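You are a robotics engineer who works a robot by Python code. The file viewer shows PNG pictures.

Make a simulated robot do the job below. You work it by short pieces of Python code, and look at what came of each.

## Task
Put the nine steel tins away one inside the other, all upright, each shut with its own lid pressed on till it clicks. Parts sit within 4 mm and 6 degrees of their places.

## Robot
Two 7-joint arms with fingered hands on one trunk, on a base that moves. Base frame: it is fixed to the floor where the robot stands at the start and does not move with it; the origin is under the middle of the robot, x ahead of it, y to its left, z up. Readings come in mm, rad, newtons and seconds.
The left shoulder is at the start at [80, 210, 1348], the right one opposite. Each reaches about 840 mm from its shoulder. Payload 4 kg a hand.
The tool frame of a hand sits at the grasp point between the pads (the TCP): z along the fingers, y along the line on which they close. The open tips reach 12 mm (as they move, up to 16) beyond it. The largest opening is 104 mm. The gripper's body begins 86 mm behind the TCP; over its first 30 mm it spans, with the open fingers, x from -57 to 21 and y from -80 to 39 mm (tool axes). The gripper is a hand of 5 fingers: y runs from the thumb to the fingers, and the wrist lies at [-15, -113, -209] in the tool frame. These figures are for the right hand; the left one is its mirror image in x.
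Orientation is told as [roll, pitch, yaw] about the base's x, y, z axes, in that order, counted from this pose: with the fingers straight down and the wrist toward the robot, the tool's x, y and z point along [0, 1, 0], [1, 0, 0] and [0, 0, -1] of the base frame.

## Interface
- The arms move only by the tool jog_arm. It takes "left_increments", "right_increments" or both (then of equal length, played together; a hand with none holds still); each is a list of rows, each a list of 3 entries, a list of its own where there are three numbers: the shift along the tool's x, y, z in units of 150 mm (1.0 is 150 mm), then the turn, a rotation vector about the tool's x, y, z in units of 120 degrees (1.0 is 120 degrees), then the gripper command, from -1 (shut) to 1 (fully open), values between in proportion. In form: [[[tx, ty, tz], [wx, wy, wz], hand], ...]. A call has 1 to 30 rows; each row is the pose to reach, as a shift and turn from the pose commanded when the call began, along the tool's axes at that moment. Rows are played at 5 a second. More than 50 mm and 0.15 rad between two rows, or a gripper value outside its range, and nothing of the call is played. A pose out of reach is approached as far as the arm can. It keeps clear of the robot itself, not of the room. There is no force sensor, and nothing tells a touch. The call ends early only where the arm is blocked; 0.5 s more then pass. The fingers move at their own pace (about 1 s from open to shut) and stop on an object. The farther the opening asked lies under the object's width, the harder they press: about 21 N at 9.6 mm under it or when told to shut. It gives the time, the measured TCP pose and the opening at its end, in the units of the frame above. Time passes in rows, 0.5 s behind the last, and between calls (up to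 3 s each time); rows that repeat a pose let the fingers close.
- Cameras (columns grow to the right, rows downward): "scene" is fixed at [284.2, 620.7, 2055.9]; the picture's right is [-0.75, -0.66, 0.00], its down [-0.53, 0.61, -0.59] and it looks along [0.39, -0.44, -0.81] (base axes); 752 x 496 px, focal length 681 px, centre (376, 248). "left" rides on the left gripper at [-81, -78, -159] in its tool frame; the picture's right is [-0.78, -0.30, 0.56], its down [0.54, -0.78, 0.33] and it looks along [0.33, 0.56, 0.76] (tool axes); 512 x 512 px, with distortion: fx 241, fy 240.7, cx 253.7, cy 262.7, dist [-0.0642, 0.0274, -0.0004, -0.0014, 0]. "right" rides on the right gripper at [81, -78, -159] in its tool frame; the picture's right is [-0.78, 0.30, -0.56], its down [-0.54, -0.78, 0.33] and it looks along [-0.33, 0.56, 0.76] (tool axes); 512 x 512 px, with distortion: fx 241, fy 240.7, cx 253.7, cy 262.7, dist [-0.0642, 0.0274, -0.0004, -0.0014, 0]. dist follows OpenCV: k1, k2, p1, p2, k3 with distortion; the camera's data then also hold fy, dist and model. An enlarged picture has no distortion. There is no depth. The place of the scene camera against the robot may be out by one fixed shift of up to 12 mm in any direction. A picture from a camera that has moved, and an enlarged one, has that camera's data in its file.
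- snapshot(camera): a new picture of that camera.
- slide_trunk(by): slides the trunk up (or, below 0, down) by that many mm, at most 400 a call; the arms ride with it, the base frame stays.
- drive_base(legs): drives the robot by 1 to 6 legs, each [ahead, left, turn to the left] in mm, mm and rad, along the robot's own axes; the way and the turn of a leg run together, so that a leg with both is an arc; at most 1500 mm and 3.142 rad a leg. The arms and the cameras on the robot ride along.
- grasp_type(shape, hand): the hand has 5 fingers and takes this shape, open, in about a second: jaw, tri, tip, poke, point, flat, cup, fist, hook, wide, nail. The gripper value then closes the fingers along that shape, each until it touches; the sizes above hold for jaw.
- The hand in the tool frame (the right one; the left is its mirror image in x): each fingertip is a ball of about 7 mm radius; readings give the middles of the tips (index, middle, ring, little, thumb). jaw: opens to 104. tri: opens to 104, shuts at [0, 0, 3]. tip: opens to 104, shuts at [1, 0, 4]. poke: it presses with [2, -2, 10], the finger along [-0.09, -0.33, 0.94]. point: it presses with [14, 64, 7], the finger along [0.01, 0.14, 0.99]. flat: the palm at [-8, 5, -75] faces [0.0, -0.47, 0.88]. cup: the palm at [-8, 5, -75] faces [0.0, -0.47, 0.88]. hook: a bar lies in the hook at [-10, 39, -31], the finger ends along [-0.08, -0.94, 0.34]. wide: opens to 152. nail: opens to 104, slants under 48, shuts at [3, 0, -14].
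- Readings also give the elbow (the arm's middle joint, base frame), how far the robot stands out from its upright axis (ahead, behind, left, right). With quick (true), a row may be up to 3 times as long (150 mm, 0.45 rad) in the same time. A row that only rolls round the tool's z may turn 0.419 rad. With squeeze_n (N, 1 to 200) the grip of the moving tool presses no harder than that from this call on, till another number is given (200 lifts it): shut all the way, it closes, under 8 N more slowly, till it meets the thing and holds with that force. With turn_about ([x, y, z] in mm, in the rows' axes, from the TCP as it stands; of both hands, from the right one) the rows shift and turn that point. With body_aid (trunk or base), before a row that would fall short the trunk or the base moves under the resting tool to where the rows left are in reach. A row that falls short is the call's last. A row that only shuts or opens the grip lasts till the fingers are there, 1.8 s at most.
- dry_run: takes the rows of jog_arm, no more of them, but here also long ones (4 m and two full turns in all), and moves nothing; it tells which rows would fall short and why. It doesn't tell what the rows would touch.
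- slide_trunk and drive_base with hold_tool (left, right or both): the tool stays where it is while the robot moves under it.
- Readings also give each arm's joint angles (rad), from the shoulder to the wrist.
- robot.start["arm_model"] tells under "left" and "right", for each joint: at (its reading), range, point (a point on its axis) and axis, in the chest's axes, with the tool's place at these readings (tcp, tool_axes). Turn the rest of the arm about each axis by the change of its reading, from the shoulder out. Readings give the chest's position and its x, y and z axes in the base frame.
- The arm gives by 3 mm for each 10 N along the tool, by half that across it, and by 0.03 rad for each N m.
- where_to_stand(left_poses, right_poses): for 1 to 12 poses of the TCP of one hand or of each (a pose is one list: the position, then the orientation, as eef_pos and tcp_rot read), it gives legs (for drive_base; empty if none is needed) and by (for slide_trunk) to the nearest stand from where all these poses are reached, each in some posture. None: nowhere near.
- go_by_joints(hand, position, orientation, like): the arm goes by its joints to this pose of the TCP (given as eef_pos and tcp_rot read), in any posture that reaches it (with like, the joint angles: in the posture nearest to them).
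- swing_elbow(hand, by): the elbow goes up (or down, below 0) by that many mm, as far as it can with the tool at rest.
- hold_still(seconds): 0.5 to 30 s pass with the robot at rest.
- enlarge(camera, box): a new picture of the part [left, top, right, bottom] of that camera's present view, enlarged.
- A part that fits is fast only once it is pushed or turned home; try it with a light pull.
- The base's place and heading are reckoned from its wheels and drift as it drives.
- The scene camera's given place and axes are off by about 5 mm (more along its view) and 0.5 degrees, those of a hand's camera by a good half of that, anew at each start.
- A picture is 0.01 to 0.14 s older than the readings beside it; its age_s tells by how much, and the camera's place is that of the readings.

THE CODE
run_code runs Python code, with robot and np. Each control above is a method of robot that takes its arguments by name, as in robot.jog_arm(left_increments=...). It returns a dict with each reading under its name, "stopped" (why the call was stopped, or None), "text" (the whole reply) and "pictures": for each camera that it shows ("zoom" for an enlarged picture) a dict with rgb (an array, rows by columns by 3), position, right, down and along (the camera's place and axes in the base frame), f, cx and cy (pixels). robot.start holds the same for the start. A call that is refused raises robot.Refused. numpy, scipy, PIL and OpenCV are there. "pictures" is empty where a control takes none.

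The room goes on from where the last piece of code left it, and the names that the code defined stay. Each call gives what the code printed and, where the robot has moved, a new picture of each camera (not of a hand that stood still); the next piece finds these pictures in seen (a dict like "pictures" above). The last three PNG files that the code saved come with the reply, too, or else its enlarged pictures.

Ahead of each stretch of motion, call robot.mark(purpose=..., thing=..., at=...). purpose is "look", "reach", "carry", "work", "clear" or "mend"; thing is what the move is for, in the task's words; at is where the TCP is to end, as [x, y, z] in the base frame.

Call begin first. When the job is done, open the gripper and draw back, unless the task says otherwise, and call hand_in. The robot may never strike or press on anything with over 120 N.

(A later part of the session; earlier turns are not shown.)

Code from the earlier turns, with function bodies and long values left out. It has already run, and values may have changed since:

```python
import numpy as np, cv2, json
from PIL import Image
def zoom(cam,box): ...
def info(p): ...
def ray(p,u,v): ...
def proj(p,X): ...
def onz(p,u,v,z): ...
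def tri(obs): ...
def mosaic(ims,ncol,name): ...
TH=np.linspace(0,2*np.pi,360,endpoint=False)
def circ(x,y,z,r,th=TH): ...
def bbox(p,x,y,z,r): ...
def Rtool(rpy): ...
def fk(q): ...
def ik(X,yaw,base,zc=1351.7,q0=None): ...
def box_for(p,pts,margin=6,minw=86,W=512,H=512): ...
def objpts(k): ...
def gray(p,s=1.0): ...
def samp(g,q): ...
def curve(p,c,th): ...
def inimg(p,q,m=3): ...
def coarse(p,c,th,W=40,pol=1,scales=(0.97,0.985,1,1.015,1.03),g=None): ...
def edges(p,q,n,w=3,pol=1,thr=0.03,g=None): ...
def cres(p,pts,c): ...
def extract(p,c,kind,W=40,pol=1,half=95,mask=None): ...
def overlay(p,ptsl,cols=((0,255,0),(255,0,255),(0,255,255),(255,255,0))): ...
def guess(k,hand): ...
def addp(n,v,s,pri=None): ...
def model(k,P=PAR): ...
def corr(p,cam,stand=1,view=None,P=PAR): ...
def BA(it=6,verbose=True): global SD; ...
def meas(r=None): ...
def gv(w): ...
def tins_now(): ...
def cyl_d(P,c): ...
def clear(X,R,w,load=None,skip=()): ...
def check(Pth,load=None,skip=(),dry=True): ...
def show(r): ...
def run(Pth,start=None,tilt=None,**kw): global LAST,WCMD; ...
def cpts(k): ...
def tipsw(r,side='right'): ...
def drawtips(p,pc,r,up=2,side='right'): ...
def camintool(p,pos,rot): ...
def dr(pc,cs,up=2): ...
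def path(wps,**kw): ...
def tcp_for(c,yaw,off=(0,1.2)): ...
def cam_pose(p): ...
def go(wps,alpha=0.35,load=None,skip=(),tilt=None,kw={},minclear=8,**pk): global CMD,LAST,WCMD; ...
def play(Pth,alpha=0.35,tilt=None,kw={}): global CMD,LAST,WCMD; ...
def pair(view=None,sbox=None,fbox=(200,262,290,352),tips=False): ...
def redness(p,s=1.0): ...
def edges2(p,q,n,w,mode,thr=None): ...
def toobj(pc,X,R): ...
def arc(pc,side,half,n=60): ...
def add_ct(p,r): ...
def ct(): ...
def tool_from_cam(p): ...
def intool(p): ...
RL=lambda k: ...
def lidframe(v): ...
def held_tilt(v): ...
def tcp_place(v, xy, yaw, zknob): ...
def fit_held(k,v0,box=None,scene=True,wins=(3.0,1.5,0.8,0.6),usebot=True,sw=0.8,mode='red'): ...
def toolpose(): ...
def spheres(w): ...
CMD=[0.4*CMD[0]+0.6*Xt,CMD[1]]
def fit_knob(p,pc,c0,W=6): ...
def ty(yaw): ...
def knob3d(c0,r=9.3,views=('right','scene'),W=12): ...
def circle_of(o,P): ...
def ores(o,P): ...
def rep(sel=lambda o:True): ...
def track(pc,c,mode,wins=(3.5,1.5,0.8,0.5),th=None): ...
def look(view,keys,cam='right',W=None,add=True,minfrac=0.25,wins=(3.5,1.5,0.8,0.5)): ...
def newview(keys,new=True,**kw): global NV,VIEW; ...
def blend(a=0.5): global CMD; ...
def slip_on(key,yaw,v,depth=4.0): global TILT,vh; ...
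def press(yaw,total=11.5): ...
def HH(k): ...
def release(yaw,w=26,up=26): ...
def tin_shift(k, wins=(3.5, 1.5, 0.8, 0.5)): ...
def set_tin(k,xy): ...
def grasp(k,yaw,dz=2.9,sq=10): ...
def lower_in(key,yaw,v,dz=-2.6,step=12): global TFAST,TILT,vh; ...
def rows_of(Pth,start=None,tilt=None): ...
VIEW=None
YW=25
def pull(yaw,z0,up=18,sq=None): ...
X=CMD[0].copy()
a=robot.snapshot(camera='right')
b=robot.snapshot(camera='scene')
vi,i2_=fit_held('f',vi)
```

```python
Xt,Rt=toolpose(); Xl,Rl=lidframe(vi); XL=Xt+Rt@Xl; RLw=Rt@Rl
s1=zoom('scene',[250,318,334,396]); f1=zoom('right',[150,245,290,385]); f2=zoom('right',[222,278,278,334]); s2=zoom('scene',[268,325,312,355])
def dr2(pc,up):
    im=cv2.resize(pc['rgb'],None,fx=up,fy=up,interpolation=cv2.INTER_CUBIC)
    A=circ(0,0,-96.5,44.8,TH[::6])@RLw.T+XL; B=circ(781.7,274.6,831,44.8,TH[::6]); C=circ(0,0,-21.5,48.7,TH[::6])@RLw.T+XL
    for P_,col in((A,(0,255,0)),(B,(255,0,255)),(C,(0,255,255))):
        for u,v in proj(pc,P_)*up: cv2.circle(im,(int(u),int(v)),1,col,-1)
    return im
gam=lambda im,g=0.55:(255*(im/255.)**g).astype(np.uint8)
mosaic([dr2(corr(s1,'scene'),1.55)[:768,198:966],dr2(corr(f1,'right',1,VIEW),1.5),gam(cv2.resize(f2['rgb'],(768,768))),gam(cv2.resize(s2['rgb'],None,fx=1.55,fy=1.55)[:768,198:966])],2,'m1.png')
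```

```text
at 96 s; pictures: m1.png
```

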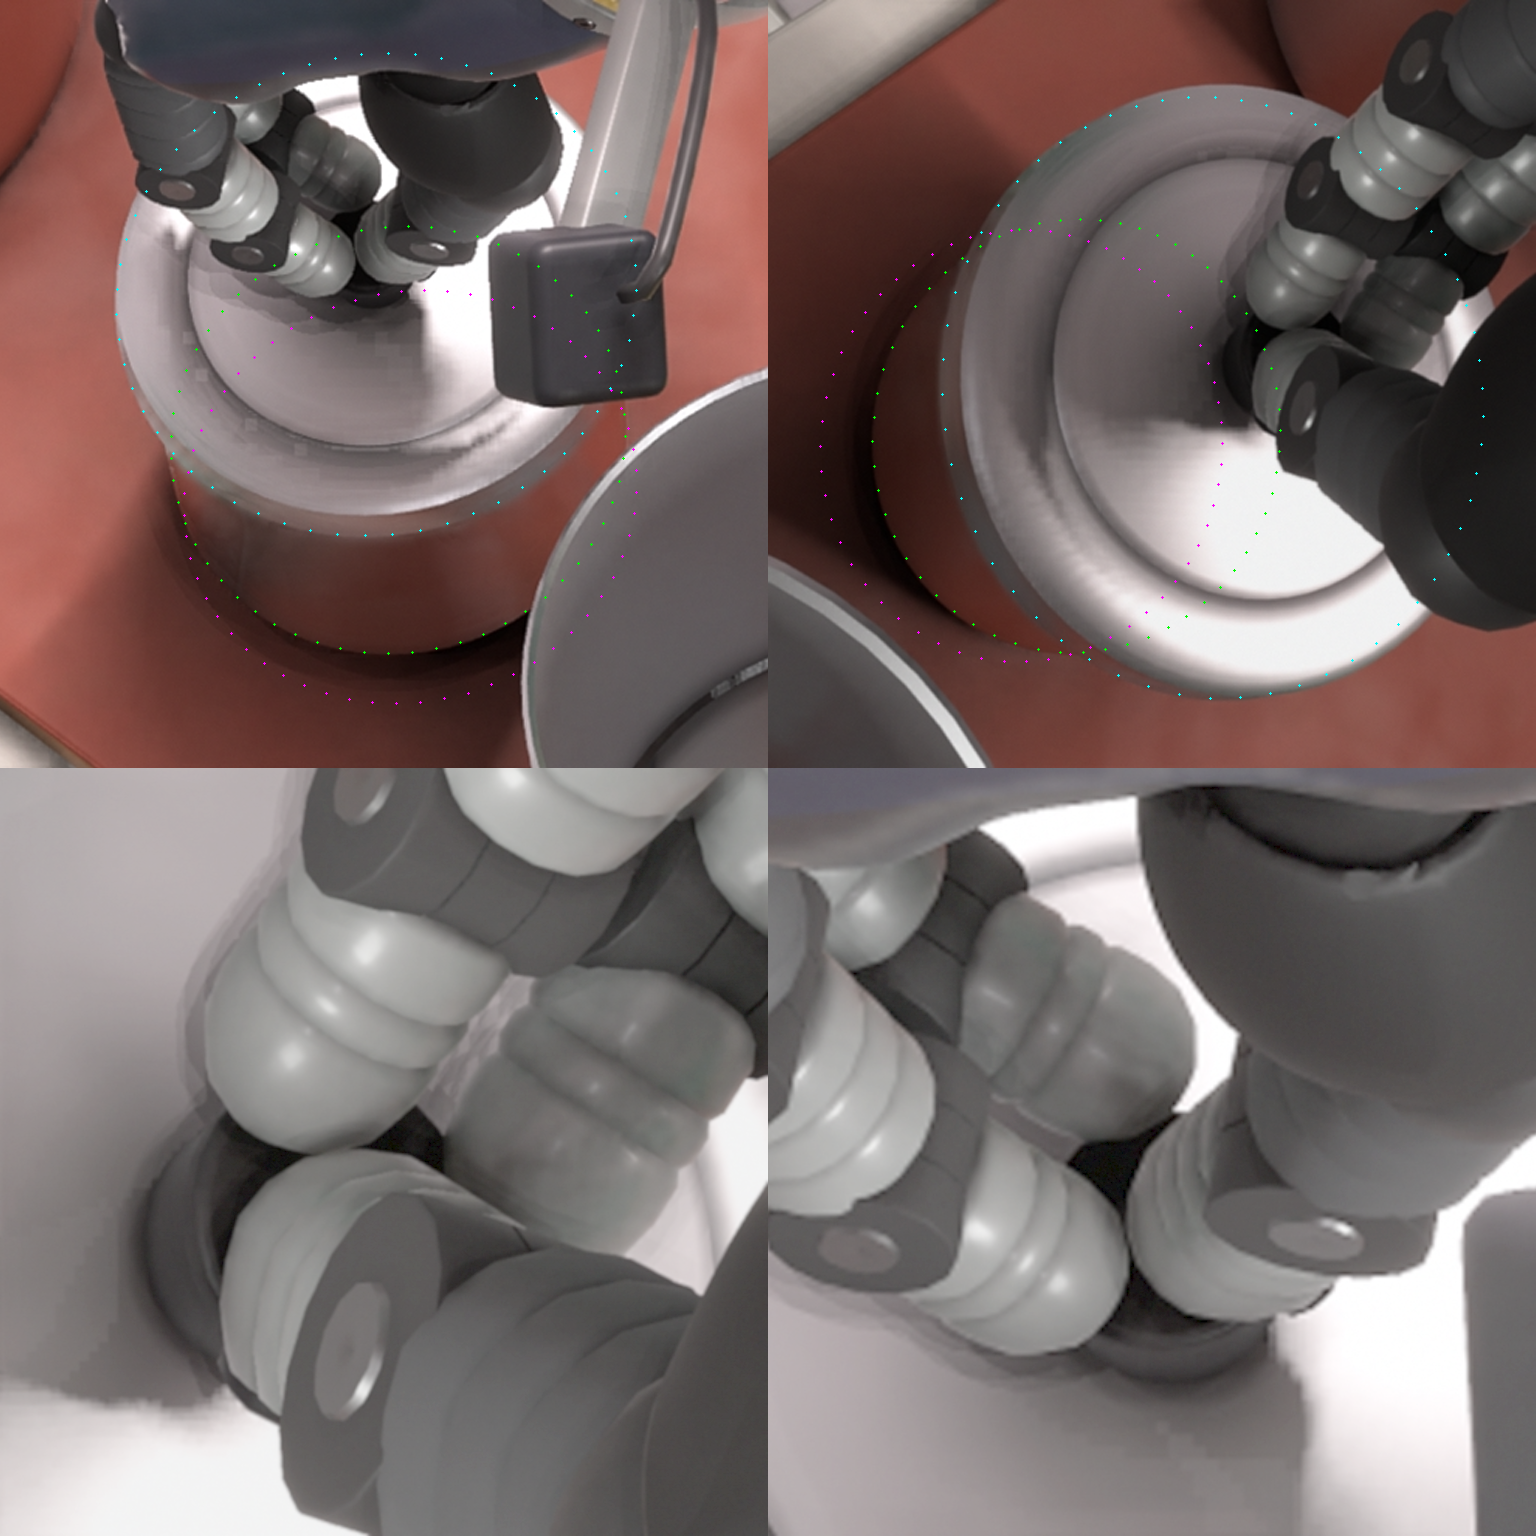

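```python
X=CMD[0].copy()
robot.mark(purpose='mend',thing='fourth tin, set down to grip its knob anew',at=[float(X[0]+4),float(X[1]-1.5),955])
r=play([[X[0],X[1],X[2]-2,YW,0],[X[0]+0.5,X[1],X[2]-4,YW,0],[X[0]+2.5,X[1]-1,X[2]-5.5,YW,0],[X[0]+5,X[1]-2,X[2]-7,YW,0],[X[0]+6,X[1]-2.5,X[2]-7.5,YW,0],[X[0]+6,X[1]-2.5,X[2]-7.3,YW,30],
        [X[0]+6,X[1]-2.5,X[2]-2,YW,30],[X[0]+6,X[1]-2.5,X[2]+8,YW,30],[X[0]+6,X[1]-2.5,X[2]+14,YW,30]],alpha=0.3)
r=robot.grasp_type(shape='nail',hand='right'); LAST=r; WCMD=104; show(r); print(r['right_fingertips'])
```

```text
t 99.2 stop None pos [788.7, 272.4, 957.8] rot [0.0, -0.001, 0.432] w 31.5 
 tips [[9.2, 22.4, 4.1], [-9.1, 22.8, 3.4], [0.3, -23.0, 3.3]] q [0.061, 0.396, -0.559, 1.518, -0.25, -1.391, 0.787] elbow [601.0, -59.1, 1066.3] chest [321.1, -6.8, 1349.9] base [319.0, -5.4, 0.722]
 err [1.3 0.6 0.2] [ 0.0004 -0.0009 -0.0043]
t 100.1 stop None pos [788.9, 272.4, 957.8] rot [0.0, -0.001, 0.432] w 93.7 
 tips [[-0.2, 58.8, 1.8], [-8.9, -3.7, -44.7], [-0.7, -58.3, 2.0]] q [0.061, 0.396, -0.559, 1.517, -0.248, -1.391, 0.787] elbow [601.0, -59.1, 1066.3] chest [321.1, -6.9, 1349.9] base [319.0, -5.4, 0.722]
[[-0.2, 58.8, 1.8], [-8.9, -3.7, -44.7], [-25.4, -7.9, -55.4], [-36.0, -7.7, -62.2], [-0.7, -58.3, 2.0]]
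at 100 s; pictures: scene, right
```

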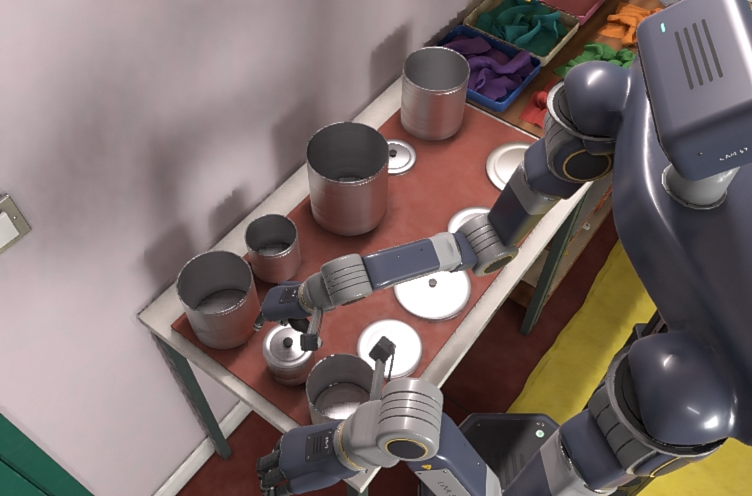

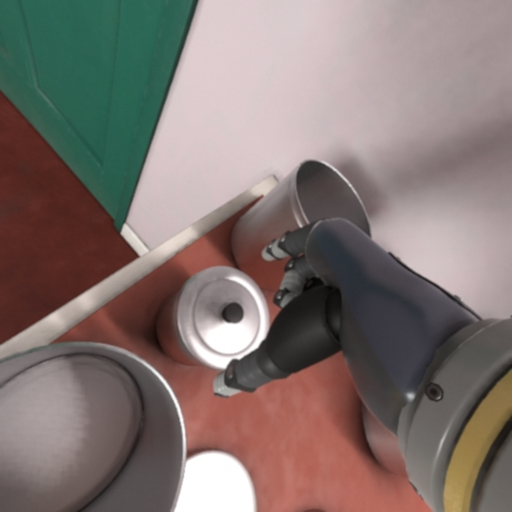

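```python
ims=newview(['D','d','C'])
Xt,Rt=toolpose(); k0=Rt.T@(np.array([788,272,927.6])-Xt)
vi,i2_=fit_held('f',np.array([*k0,0,0]),wins=(6,3,1.5,0.8,0.6))
KF=Xt+Rt@vi[:3]; print('knob',KF)
blend(0.5); g=tcp_for(KF,YW,(2,0))
r=play([[*CMD[0],YW,60],[g[0],g[1],953,YW,28],[g[0],g[1],947,YW,28],[g[0],g[1],945,YW,28]],alpha=0.3); print(r['right_fingertips'])
f1,s1=pair(fbox=(205,252,305,352),tips=True)
```

```text
r34 D 53 shift [-0.9  0.1] OK
  r34 d 53 shift [-0.8 -0. ] OK
  r34 C 106 shift [-2.2 -0.4] OK
r34D:0.14mm r34d:0.19mm r34C:0.06mm
r34 [ 0.6608 -0.0816  0.6576  0.0013 -0.     -0.0001] tool [788.  272.1 957.8] read [788.9, 272.4, 957.8] cmd [787.8 272.  957.6] knob z 851.1
  inliers 119 of 122 rms 0.08
  inliers 96 of 98 rms 0.1
knob top in tool [-0.44  1.69 29.93] tilt deg [ 0.08 -0.02] scene shift [-0.3 -0.2  0.5] | world skirt centre [789.73 272.46 906.35] axis deg [0. 0.]
knob [789.74387062 272.46242894 927.85364897]
t 101.5 stop None pos [790.7, 270.6, 943.2] rot [0.0, -0.001, 0.432] w 34.2 
 tips [[1.6, 23.6, -13.5], [-9.2, -3.6, -47.4], [1.6, -25.3, -14.6]] q [0.068, 0.38, -0.557, 1.489, -0.255, -1.347, 0.789] elbow [595.8, -63.2, 1062.4] chest [321.1, -6.9, 1349.9] base [319.0, -5.4, 0.722]
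 err [ 0.1 -0.  -1.8] [ 0.0004 -0.0009 -0.0043]
[[1.6, 23.6, -13.5], [-9.2, -3.6, -47.4], [-25.5, -7.2, -55.7], [-36.0, -7.7, -62.2], [1.6, -25.3, -14.6]]
at 102 s; pictures: scene, right, m1.png
```

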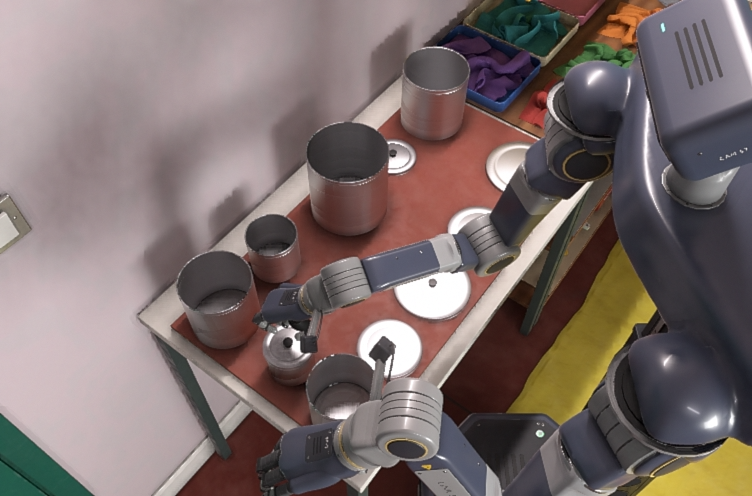

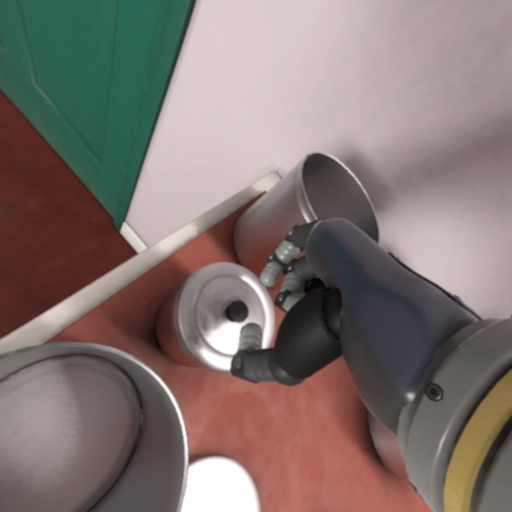

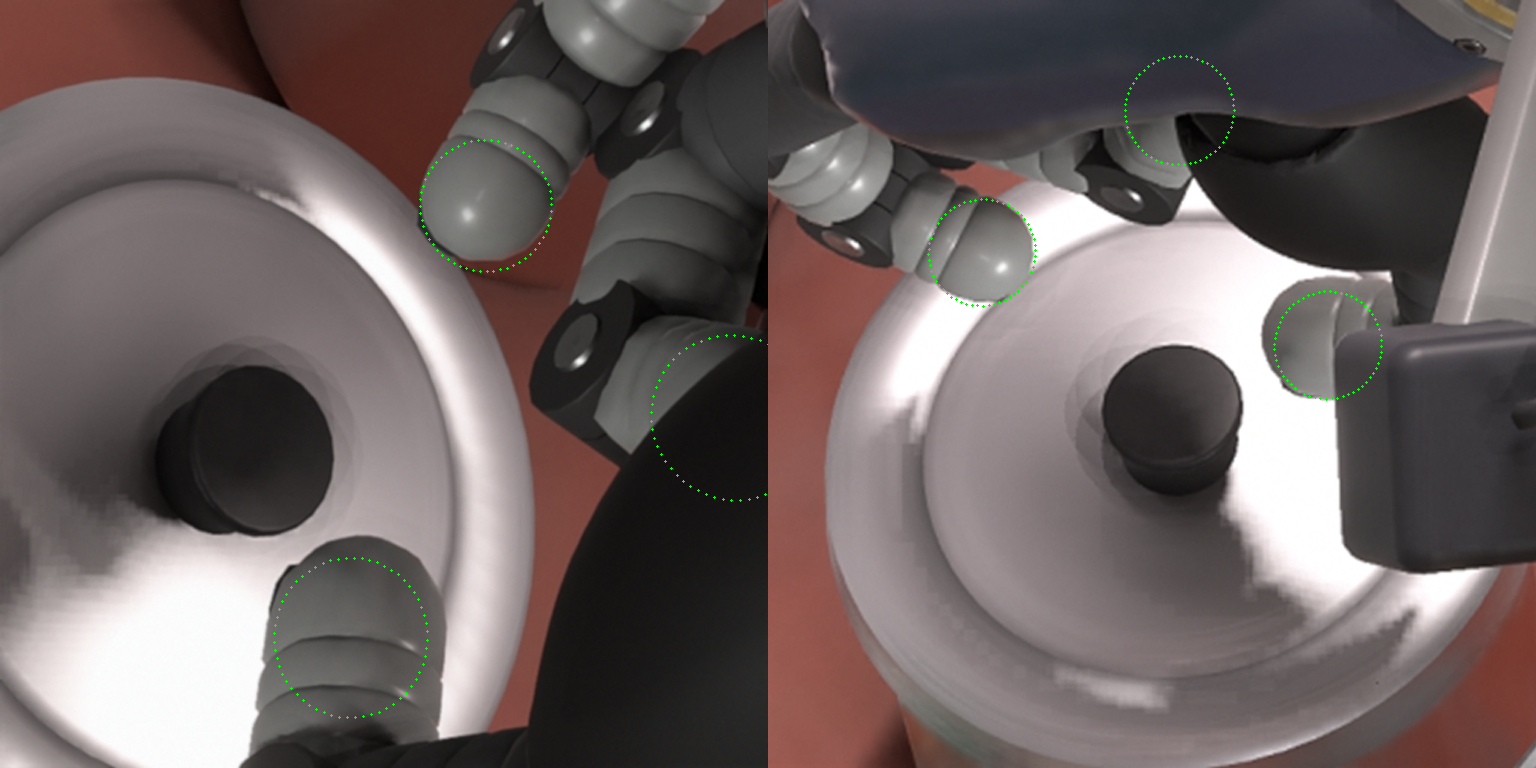

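```python
g=tcp_for(KF,YW,(2.0,-0.6))
r=play([[g[0],g[1],z,YW,28] for z in (938,930,923,918,915,913.5)],alpha=0); print(r['right_fingertips'])
```

```text
t 103.0 stop None pos [791.6, 270.7, 913.7] rot [0.002, 0.001, 0.44] w 28.0 
 tips [[2.5, 21.0, -13.9], [-9.2, -3.6, -47.4], [1.6, -22.8, -15.6]] q [0.07, 0.351, -0.559, 1.419, -0.272, -1.251, 0.808] elbow [586.9, -67.1, 1060.4] chest [321.1, -6.9, 1349.9] base [319.0, -5.4, 0.722]
 err [ 0.5 -0.2  0.2] [0.0014 0.0018 0.0037]
[[2.5, 21.0, -13.9], [-9.2, -3.6, -47.4], [-24.8, -6.7, -55.1], [-36.5, -8.8, -62.6], [1.6, -22.8, -15.6]]
at 103 s; pictures: scene, right
```

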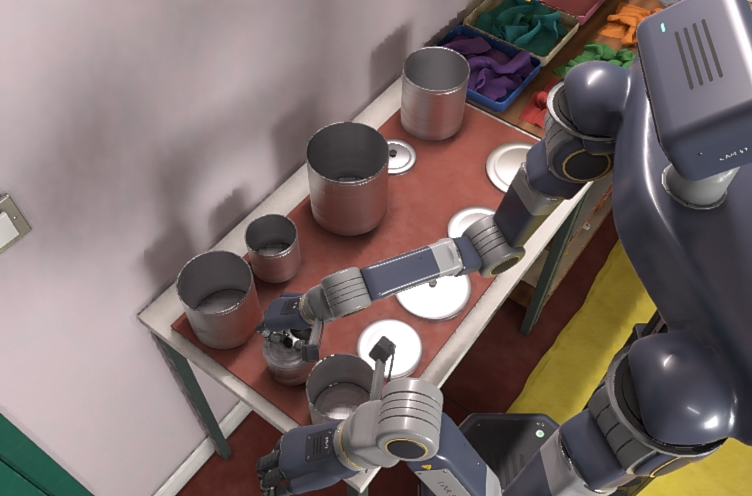

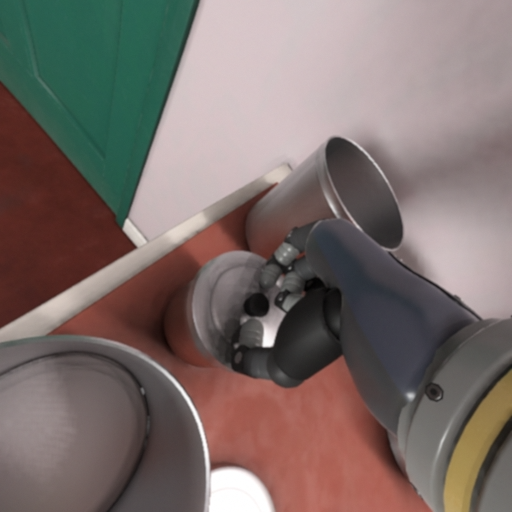

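```python
ims=newview(['D','d','C'])
Xt,Rt=toolpose(); k0=Rt.T@(KF-Xt)
vi,i2_=fit_held('f',np.array([*k0,0,0]))
f1,s1=pair(fbox=(215,252,315,352))
```

```text
r35 D 50 shift [-1.   0.9] OK
  r35 d 39 shift [-1.   1.2] dropped
  r35 C 92 shift [-4.   0.5] OK
r35D:0.13mm r35C:0.24mm
r35 [ 0.723  -0.7303  0.4395  0.0003 -0.0014  0.0001] tool [791.1 271.3 915.2] read [791.6, 270.7, 913.7] cmd [791.1 270.9 913.5] knob z 851.11
  inliers 62 of 77 rms 0.09
  inliers 51 of 55 rms 0.08
knob top in tool [  1.6   -1.1  -12.54] tilt deg [-0.46  0.84] scene shift [-0.1 -0.3  0. ] | world skirt centre [789.48 272.68 906.21] axis deg [-0. -1.]
at 103 s; pictures: m1.png
```

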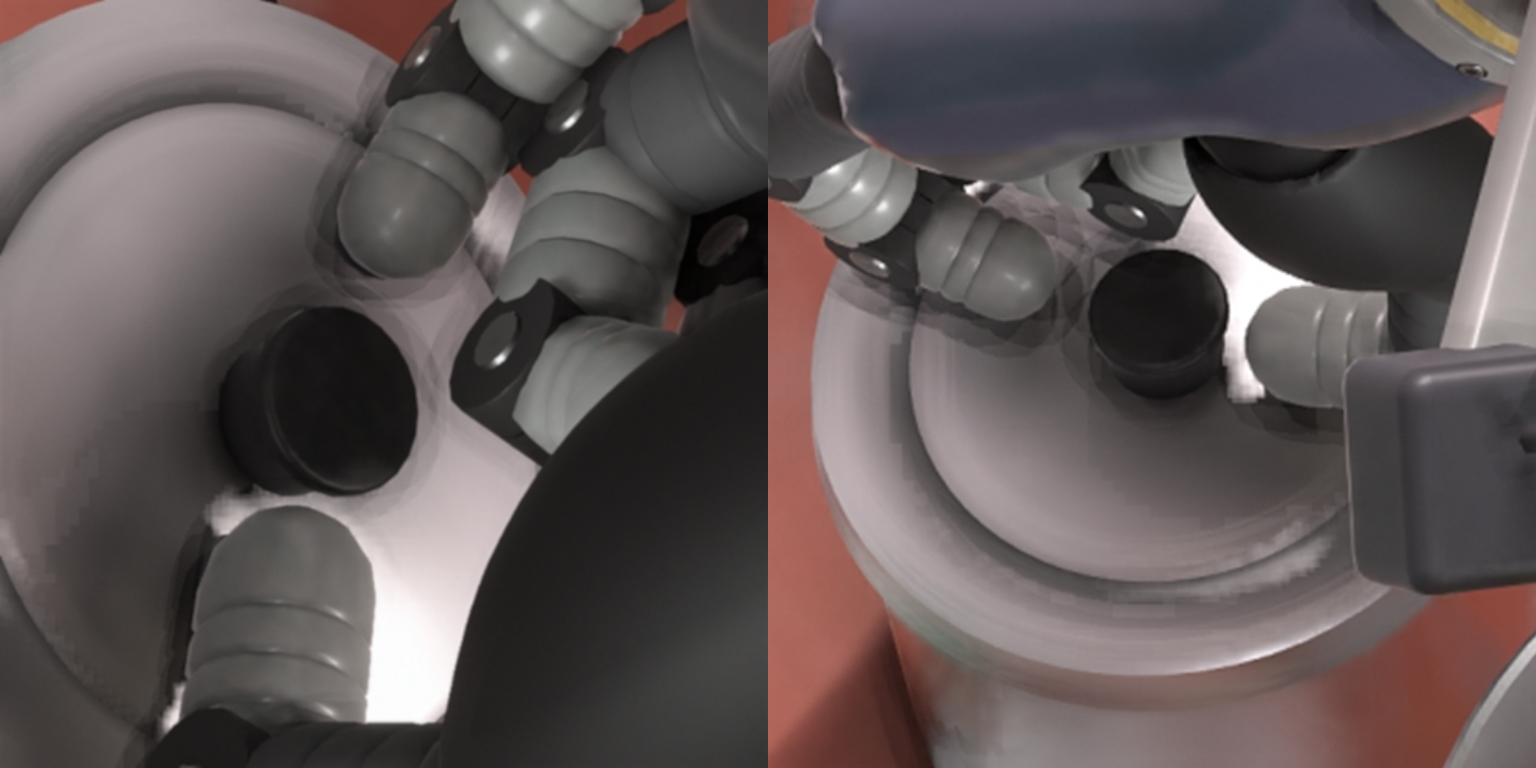

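```python
X=CMD[0].copy()
r=play([[X[0],X[1],X[2]+0.7,YW,28],[X[0],X[1],X[2]+0.7,YW,0]],alpha=0,kw=dict(squeeze_n=200)); print(r['right_fingertips'])
```

```text
t 104.2 stop None pos [791.7, 270.9, 914.2] rot [0.002, 0.001, 0.44] w 14.2 
 tips [[3.1, 12.7, -14.9], [-9.0, -3.9, -48.9], [2.1, -15.3, -16.4]] q [0.07, 0.353, -0.557, 1.419, -0.272, -1.253, 0.808] elbow [586.9, -67.1, 1060.4] chest [321.1, -6.8, 1349.9] base [319.1, -5.4, 0.722]
 err [ 0.6 -0.   0. ] [0.0014 0.0018 0.0037]
[[3.1, 12.7, -14.9], [-9.0, -3.9, -48.9], [-24.6, -6.7, -56.7], [-35.7, -9.0, -64.1], [2.1, -15.3, -16.4]]
at 104 s; pictures: scene, right
```

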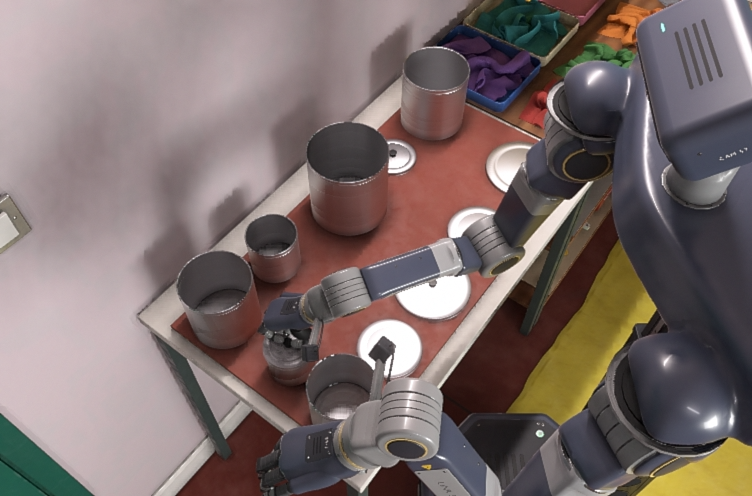

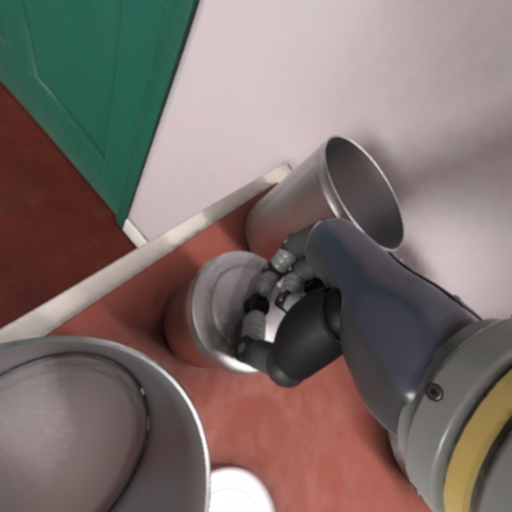

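```python
add_ct(seen['right'],LAST); VIEW=None
vi,i2_=fit_held('f',vi)
f1,s1=pair(fbox=(215,252,315,352))
```

```text
inliers 89 of 91 rms 0.11
  inliers 52 of 55 rms 0.1
knob top in tool [  1.81  -1.14 -12.79] tilt deg [-0.22  0.15] scene shift [-1.   0.  -0.5] | world skirt centre [788.63 273.36 906.32] axis deg [-0.  -0.3]
at 104 s; pictures: m1.png
```

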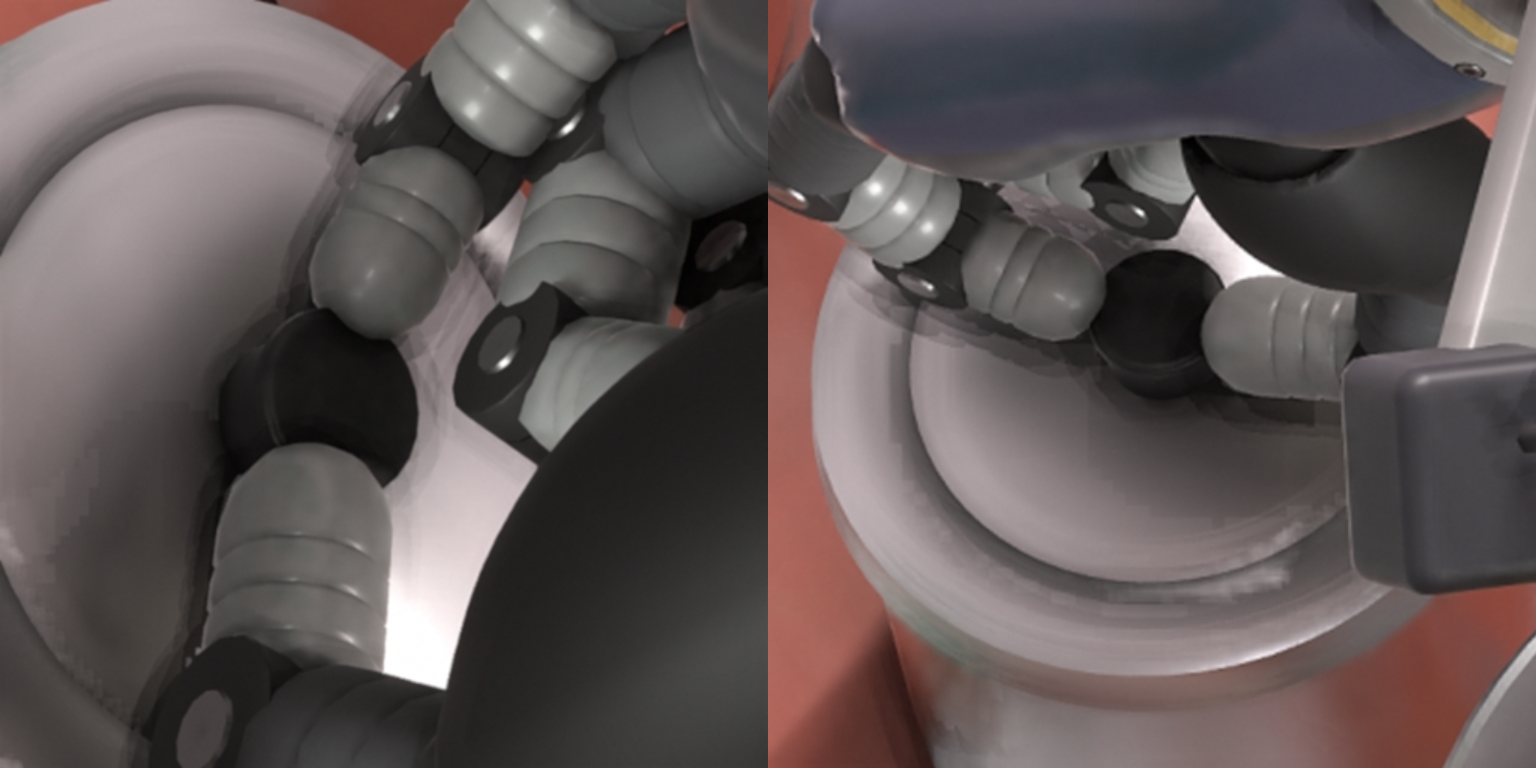

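```python
X=CMD[0].copy()
r=play([[X[0],X[1],X[2]+d,YW,0] for d in (1.5,3.5,6,9,12)],alpha=0); print(r['right_fingertips'])
```

```text
t 105.7 stop None pos [790.4, 269.4, 927.3] rot [0.002, 0.003, 0.44] w 7.2 
 tips [[3.0, 9.8, -12.6], [-8.8, -3.0, -57.3], [2.4, -14.3, -14.2]] q [0.07, 0.358, -0.553, 1.454, -0.265, -1.29, 0.792] elbow [592.2, -67.8, 1061.3] chest [321.4, -6.7, 1349.9] base [319.1, -5.4, 0.722]
 err [-0.7 -1.5  1.1] [0.0005 0.0036 0.0037]
[[3.0, 9.8, -12.6], [-8.8, -3.0, -57.3], [-24.7, -5.3, -63.2], [-37.9, -6.0, -70.4], [2.4, -14.3, -14.2]]
at 106 s; pictures: scene, right
```

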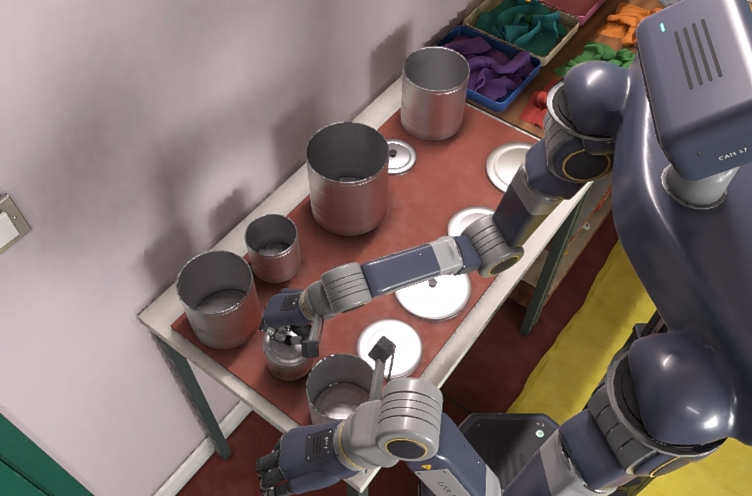

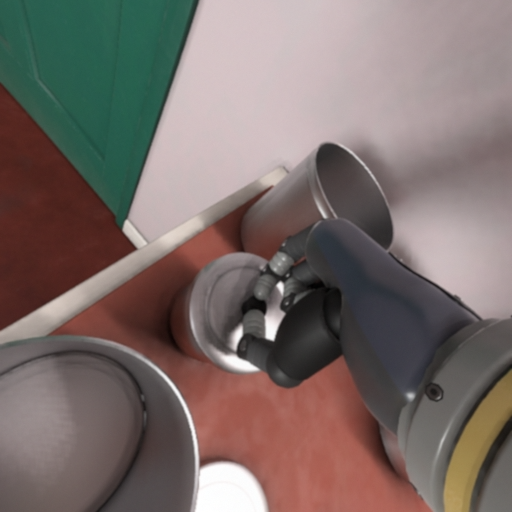

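```python
ims=newview(['D','d','C'])
vi,i2_=fit_held('f',vi+[0,0,1.5,0,0],wins=(6,3,1.5,0.8,0.6))
f1,s1=pair(fbox=(170,232,320,382))
```

```text
r36 D 52 shift [ 0.  -1.1] OK
  r36 d 43 shift [ 0.3 -1.5] dropped
  r36 C 128 shift [ 0.9 -1. ] OK
r36D:0.11mm r36C:0.13mm
r36 [-0.0566  0.7208 -0.701   0.0008 -0.0012  0.0002] tool [791.3 270.  926.7] read [790.4, 269.4, 927.3] cmd [791.1 270.9 926.2] knob z 851.1
  inliers 96 of 97 rms 0.12
  inliers 58 of 62 rms 0.1
knob top in tool [ 1.92 -2.31 -8.79] tilt deg [-3.53 -2.28] scene shift [-0.  -0.4  0.1] | world skirt centre [789.91 270.55 914.04] axis deg [-4.2  0.6]
at 106 s; pictures: m1.png
```

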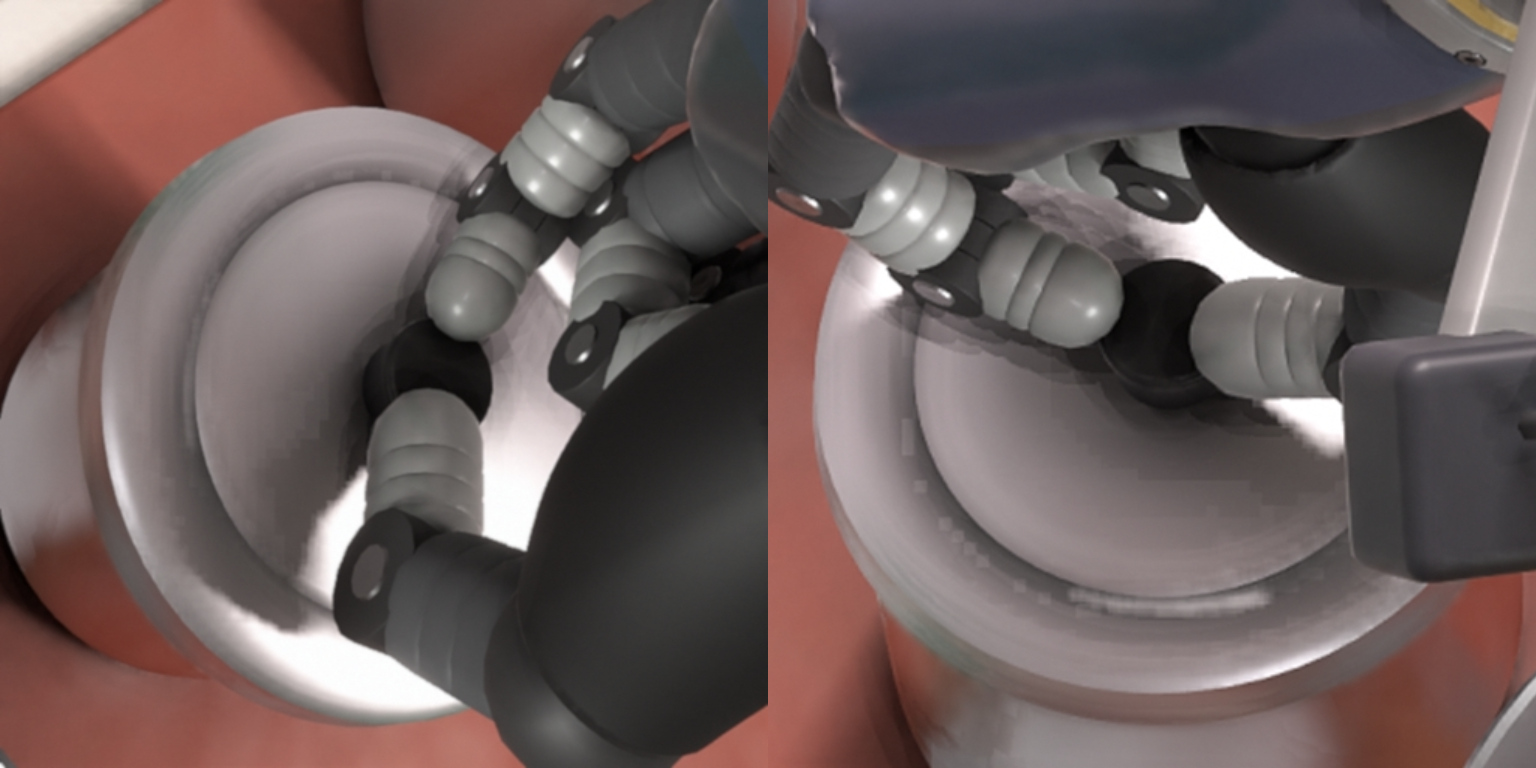

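```python
r=robot.hold_still(seconds=2); LAST=r; show(r); print(r['right_fingertips'])
```

```text
t 108.0 stop None pos [790.4, 269.5, 927.0] rot [0.002, 0.003, 0.44] w 6.8 
 tips [[4.4, 9.8, -13.0], [-9.0, -3.7, -54.1], [3.1, -13.1, -13.8]] q [0.07, 0.358, -0.553, 1.452, -0.265, -1.288, 0.792] elbow [592.2, -67.8, 1061.3] chest [321.4, -6.7, 1349.9] base [319.0, -5.4, 0.722]
[[4.4, 9.8, -13.0], [-9.0, -3.7, -54.1], [-24.8, -5.7, -62.6], [-36.3, -6.9, -67.6], [3.1, -13.1, -13.8]]
at 108 s; pictures: scene
```

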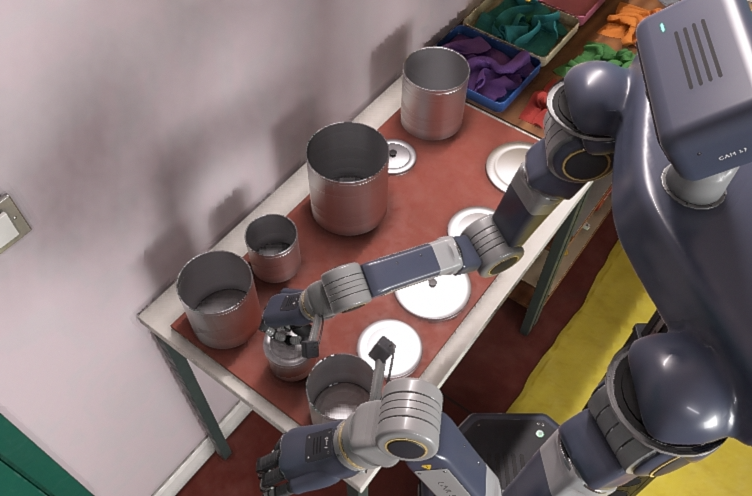

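```python
v1,i2_=fit_held('f',vi)
f1,s1=pair(fbox=(225,272,285,332))
```

```text
inliers 96 of 98 rms 0.12
  inliers 59 of 64 rms 0.1
knob top in tool [ 1.28 -2.46 -8.5 ] tilt deg [-2.35 -3.02] scene shift [-0.  -0.3 -0.1] | world skirt centre [789.86 269.51 913.48] axis deg [-3.4  1.7]
at 108 s; pictures: m1.png
```

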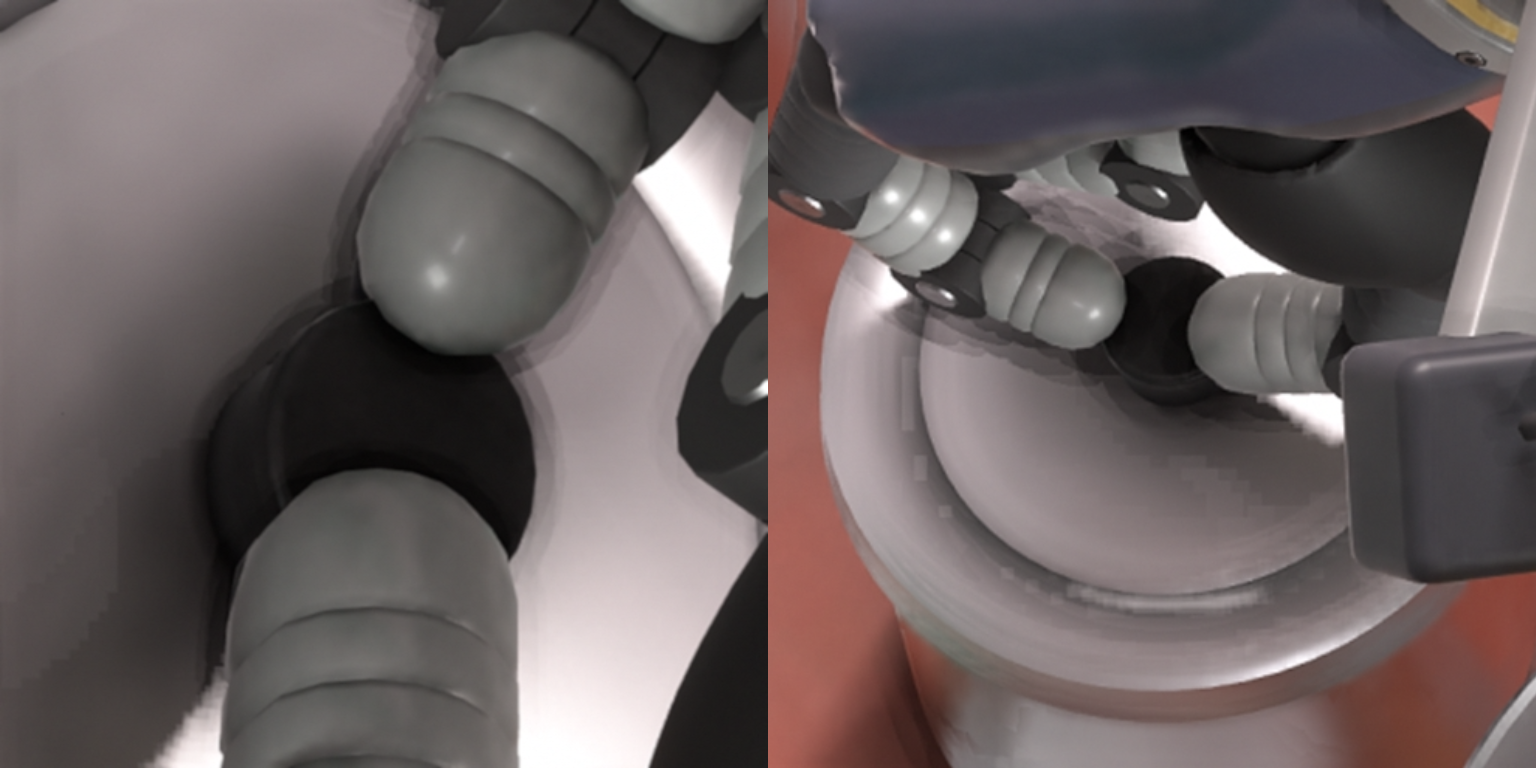

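```python
fa=f1
r=robot.hold_still(seconds=4); LAST=r; show(r); print(r['right_fingertips'])
v2,i2_=fit_held('f',v1)
fb=zoom('right',(225,272,285,332))
mosaic([gam(cv2.resize(fa['rgb'],(768,768))),gam(cv2.resize(fb['rgb'],(768,768)))],2,'m1.png')
```

```text
t 112.0 stop None pos [790.4, 269.5, 927.0] rot [0.002, 0.003, 0.44] w 6.8 
 tips [[4.4, 9.8, -13.0], [-9.5, -4.9, -51.8], [3.1, -13.1, -13.8]] q [0.07, 0.358, -0.553, 1.452, -0.265, -1.288, 0.792] elbow [592.2, -67.8, 1061.3] chest [321.4, -6.7, 1349.9] base [319.0, -5.4, 0.722]
[[4.4, 9.8, -13.0], [-9.5, -4.9, -51.8], [-24.7, -6.1, -59.5], [-36.1, -6.5, -65.5], [3.1, -13.1, -13.8]]
  inliers 96 of 101 rms 0.12
  inliers 58 of 63 rms 0.11
knob top in tool [ 1.29 -2.5  -8.42] tilt deg [-2.36 -2.56] scene shift [ 0.  -0.3 -0.1] | world skirt centre [789.74 269.66 913.39] axis deg [-3.3  1.3]
at 112 s; pictures: scene, m1.png
```

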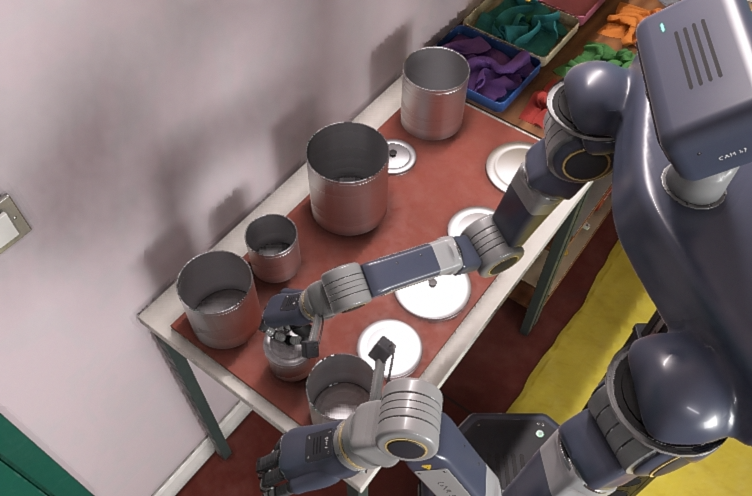

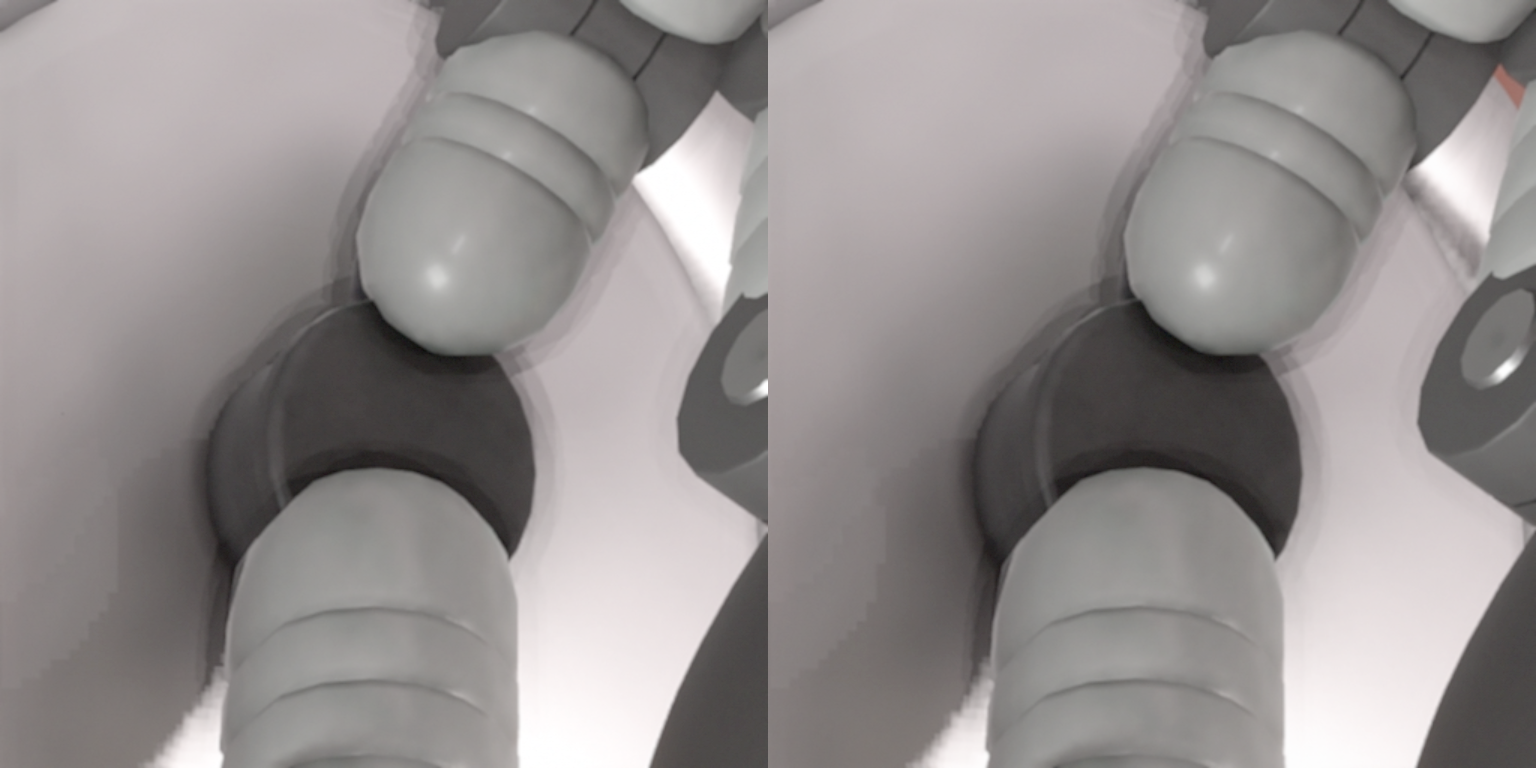

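```python
fz=zoom('right',(200,215,350,385)); pt=intool(fz)
Image.fromarray(gam(cv2.resize(fz['rgb'],(1024,1024)))).save('m1.png')
f0=zoom('right',(170,232,320,382)); p0=intool(f0)
def onx(p,u,v,x):
    o,d=ray(p,u,v); return (o+d*(x-o[0])/d[0]).round(1)
print('thumb joint',[onx(p0,367/1.5,570/1.5,x) for x in (9,11,13)])
print('index DIP',[onx(p0,481/1.5,183/1.5,x) for x in (9,11)],'PIP',[onx(p0,577/1.5,60/1.5,x) for x in (9,11)])
print('middle DIP',[onx(p0,580/1.5,345/1.5,x) for x in (-3,-1)],'PIP',[onx(p0,600/1.5,205/1.5,x) for x in (-3,-1)])
```

```text
thumb joint [array([  9. , -36. , -19.1]), array([ 11. , -37.2, -22.9]), array([ 13. , -38.3, -26.6])]
index DIP [array([  9. ,  28.4, -13.6]), array([ 11. ,  25.5, -17.5])] PIP [array([  9. ,  46.1, -30.9]), array([ 11. ,  42.7, -34.3])]
middle DIP [array([ -3. ,   0.1, -34.3]), array([ -1. ,  -1.7, -37.2])] PIP [array([ -3. ,  25.8, -29.9]), array([ -1. ,  23.3, -32.9])]
at 112 s; pictures: m1.png
```

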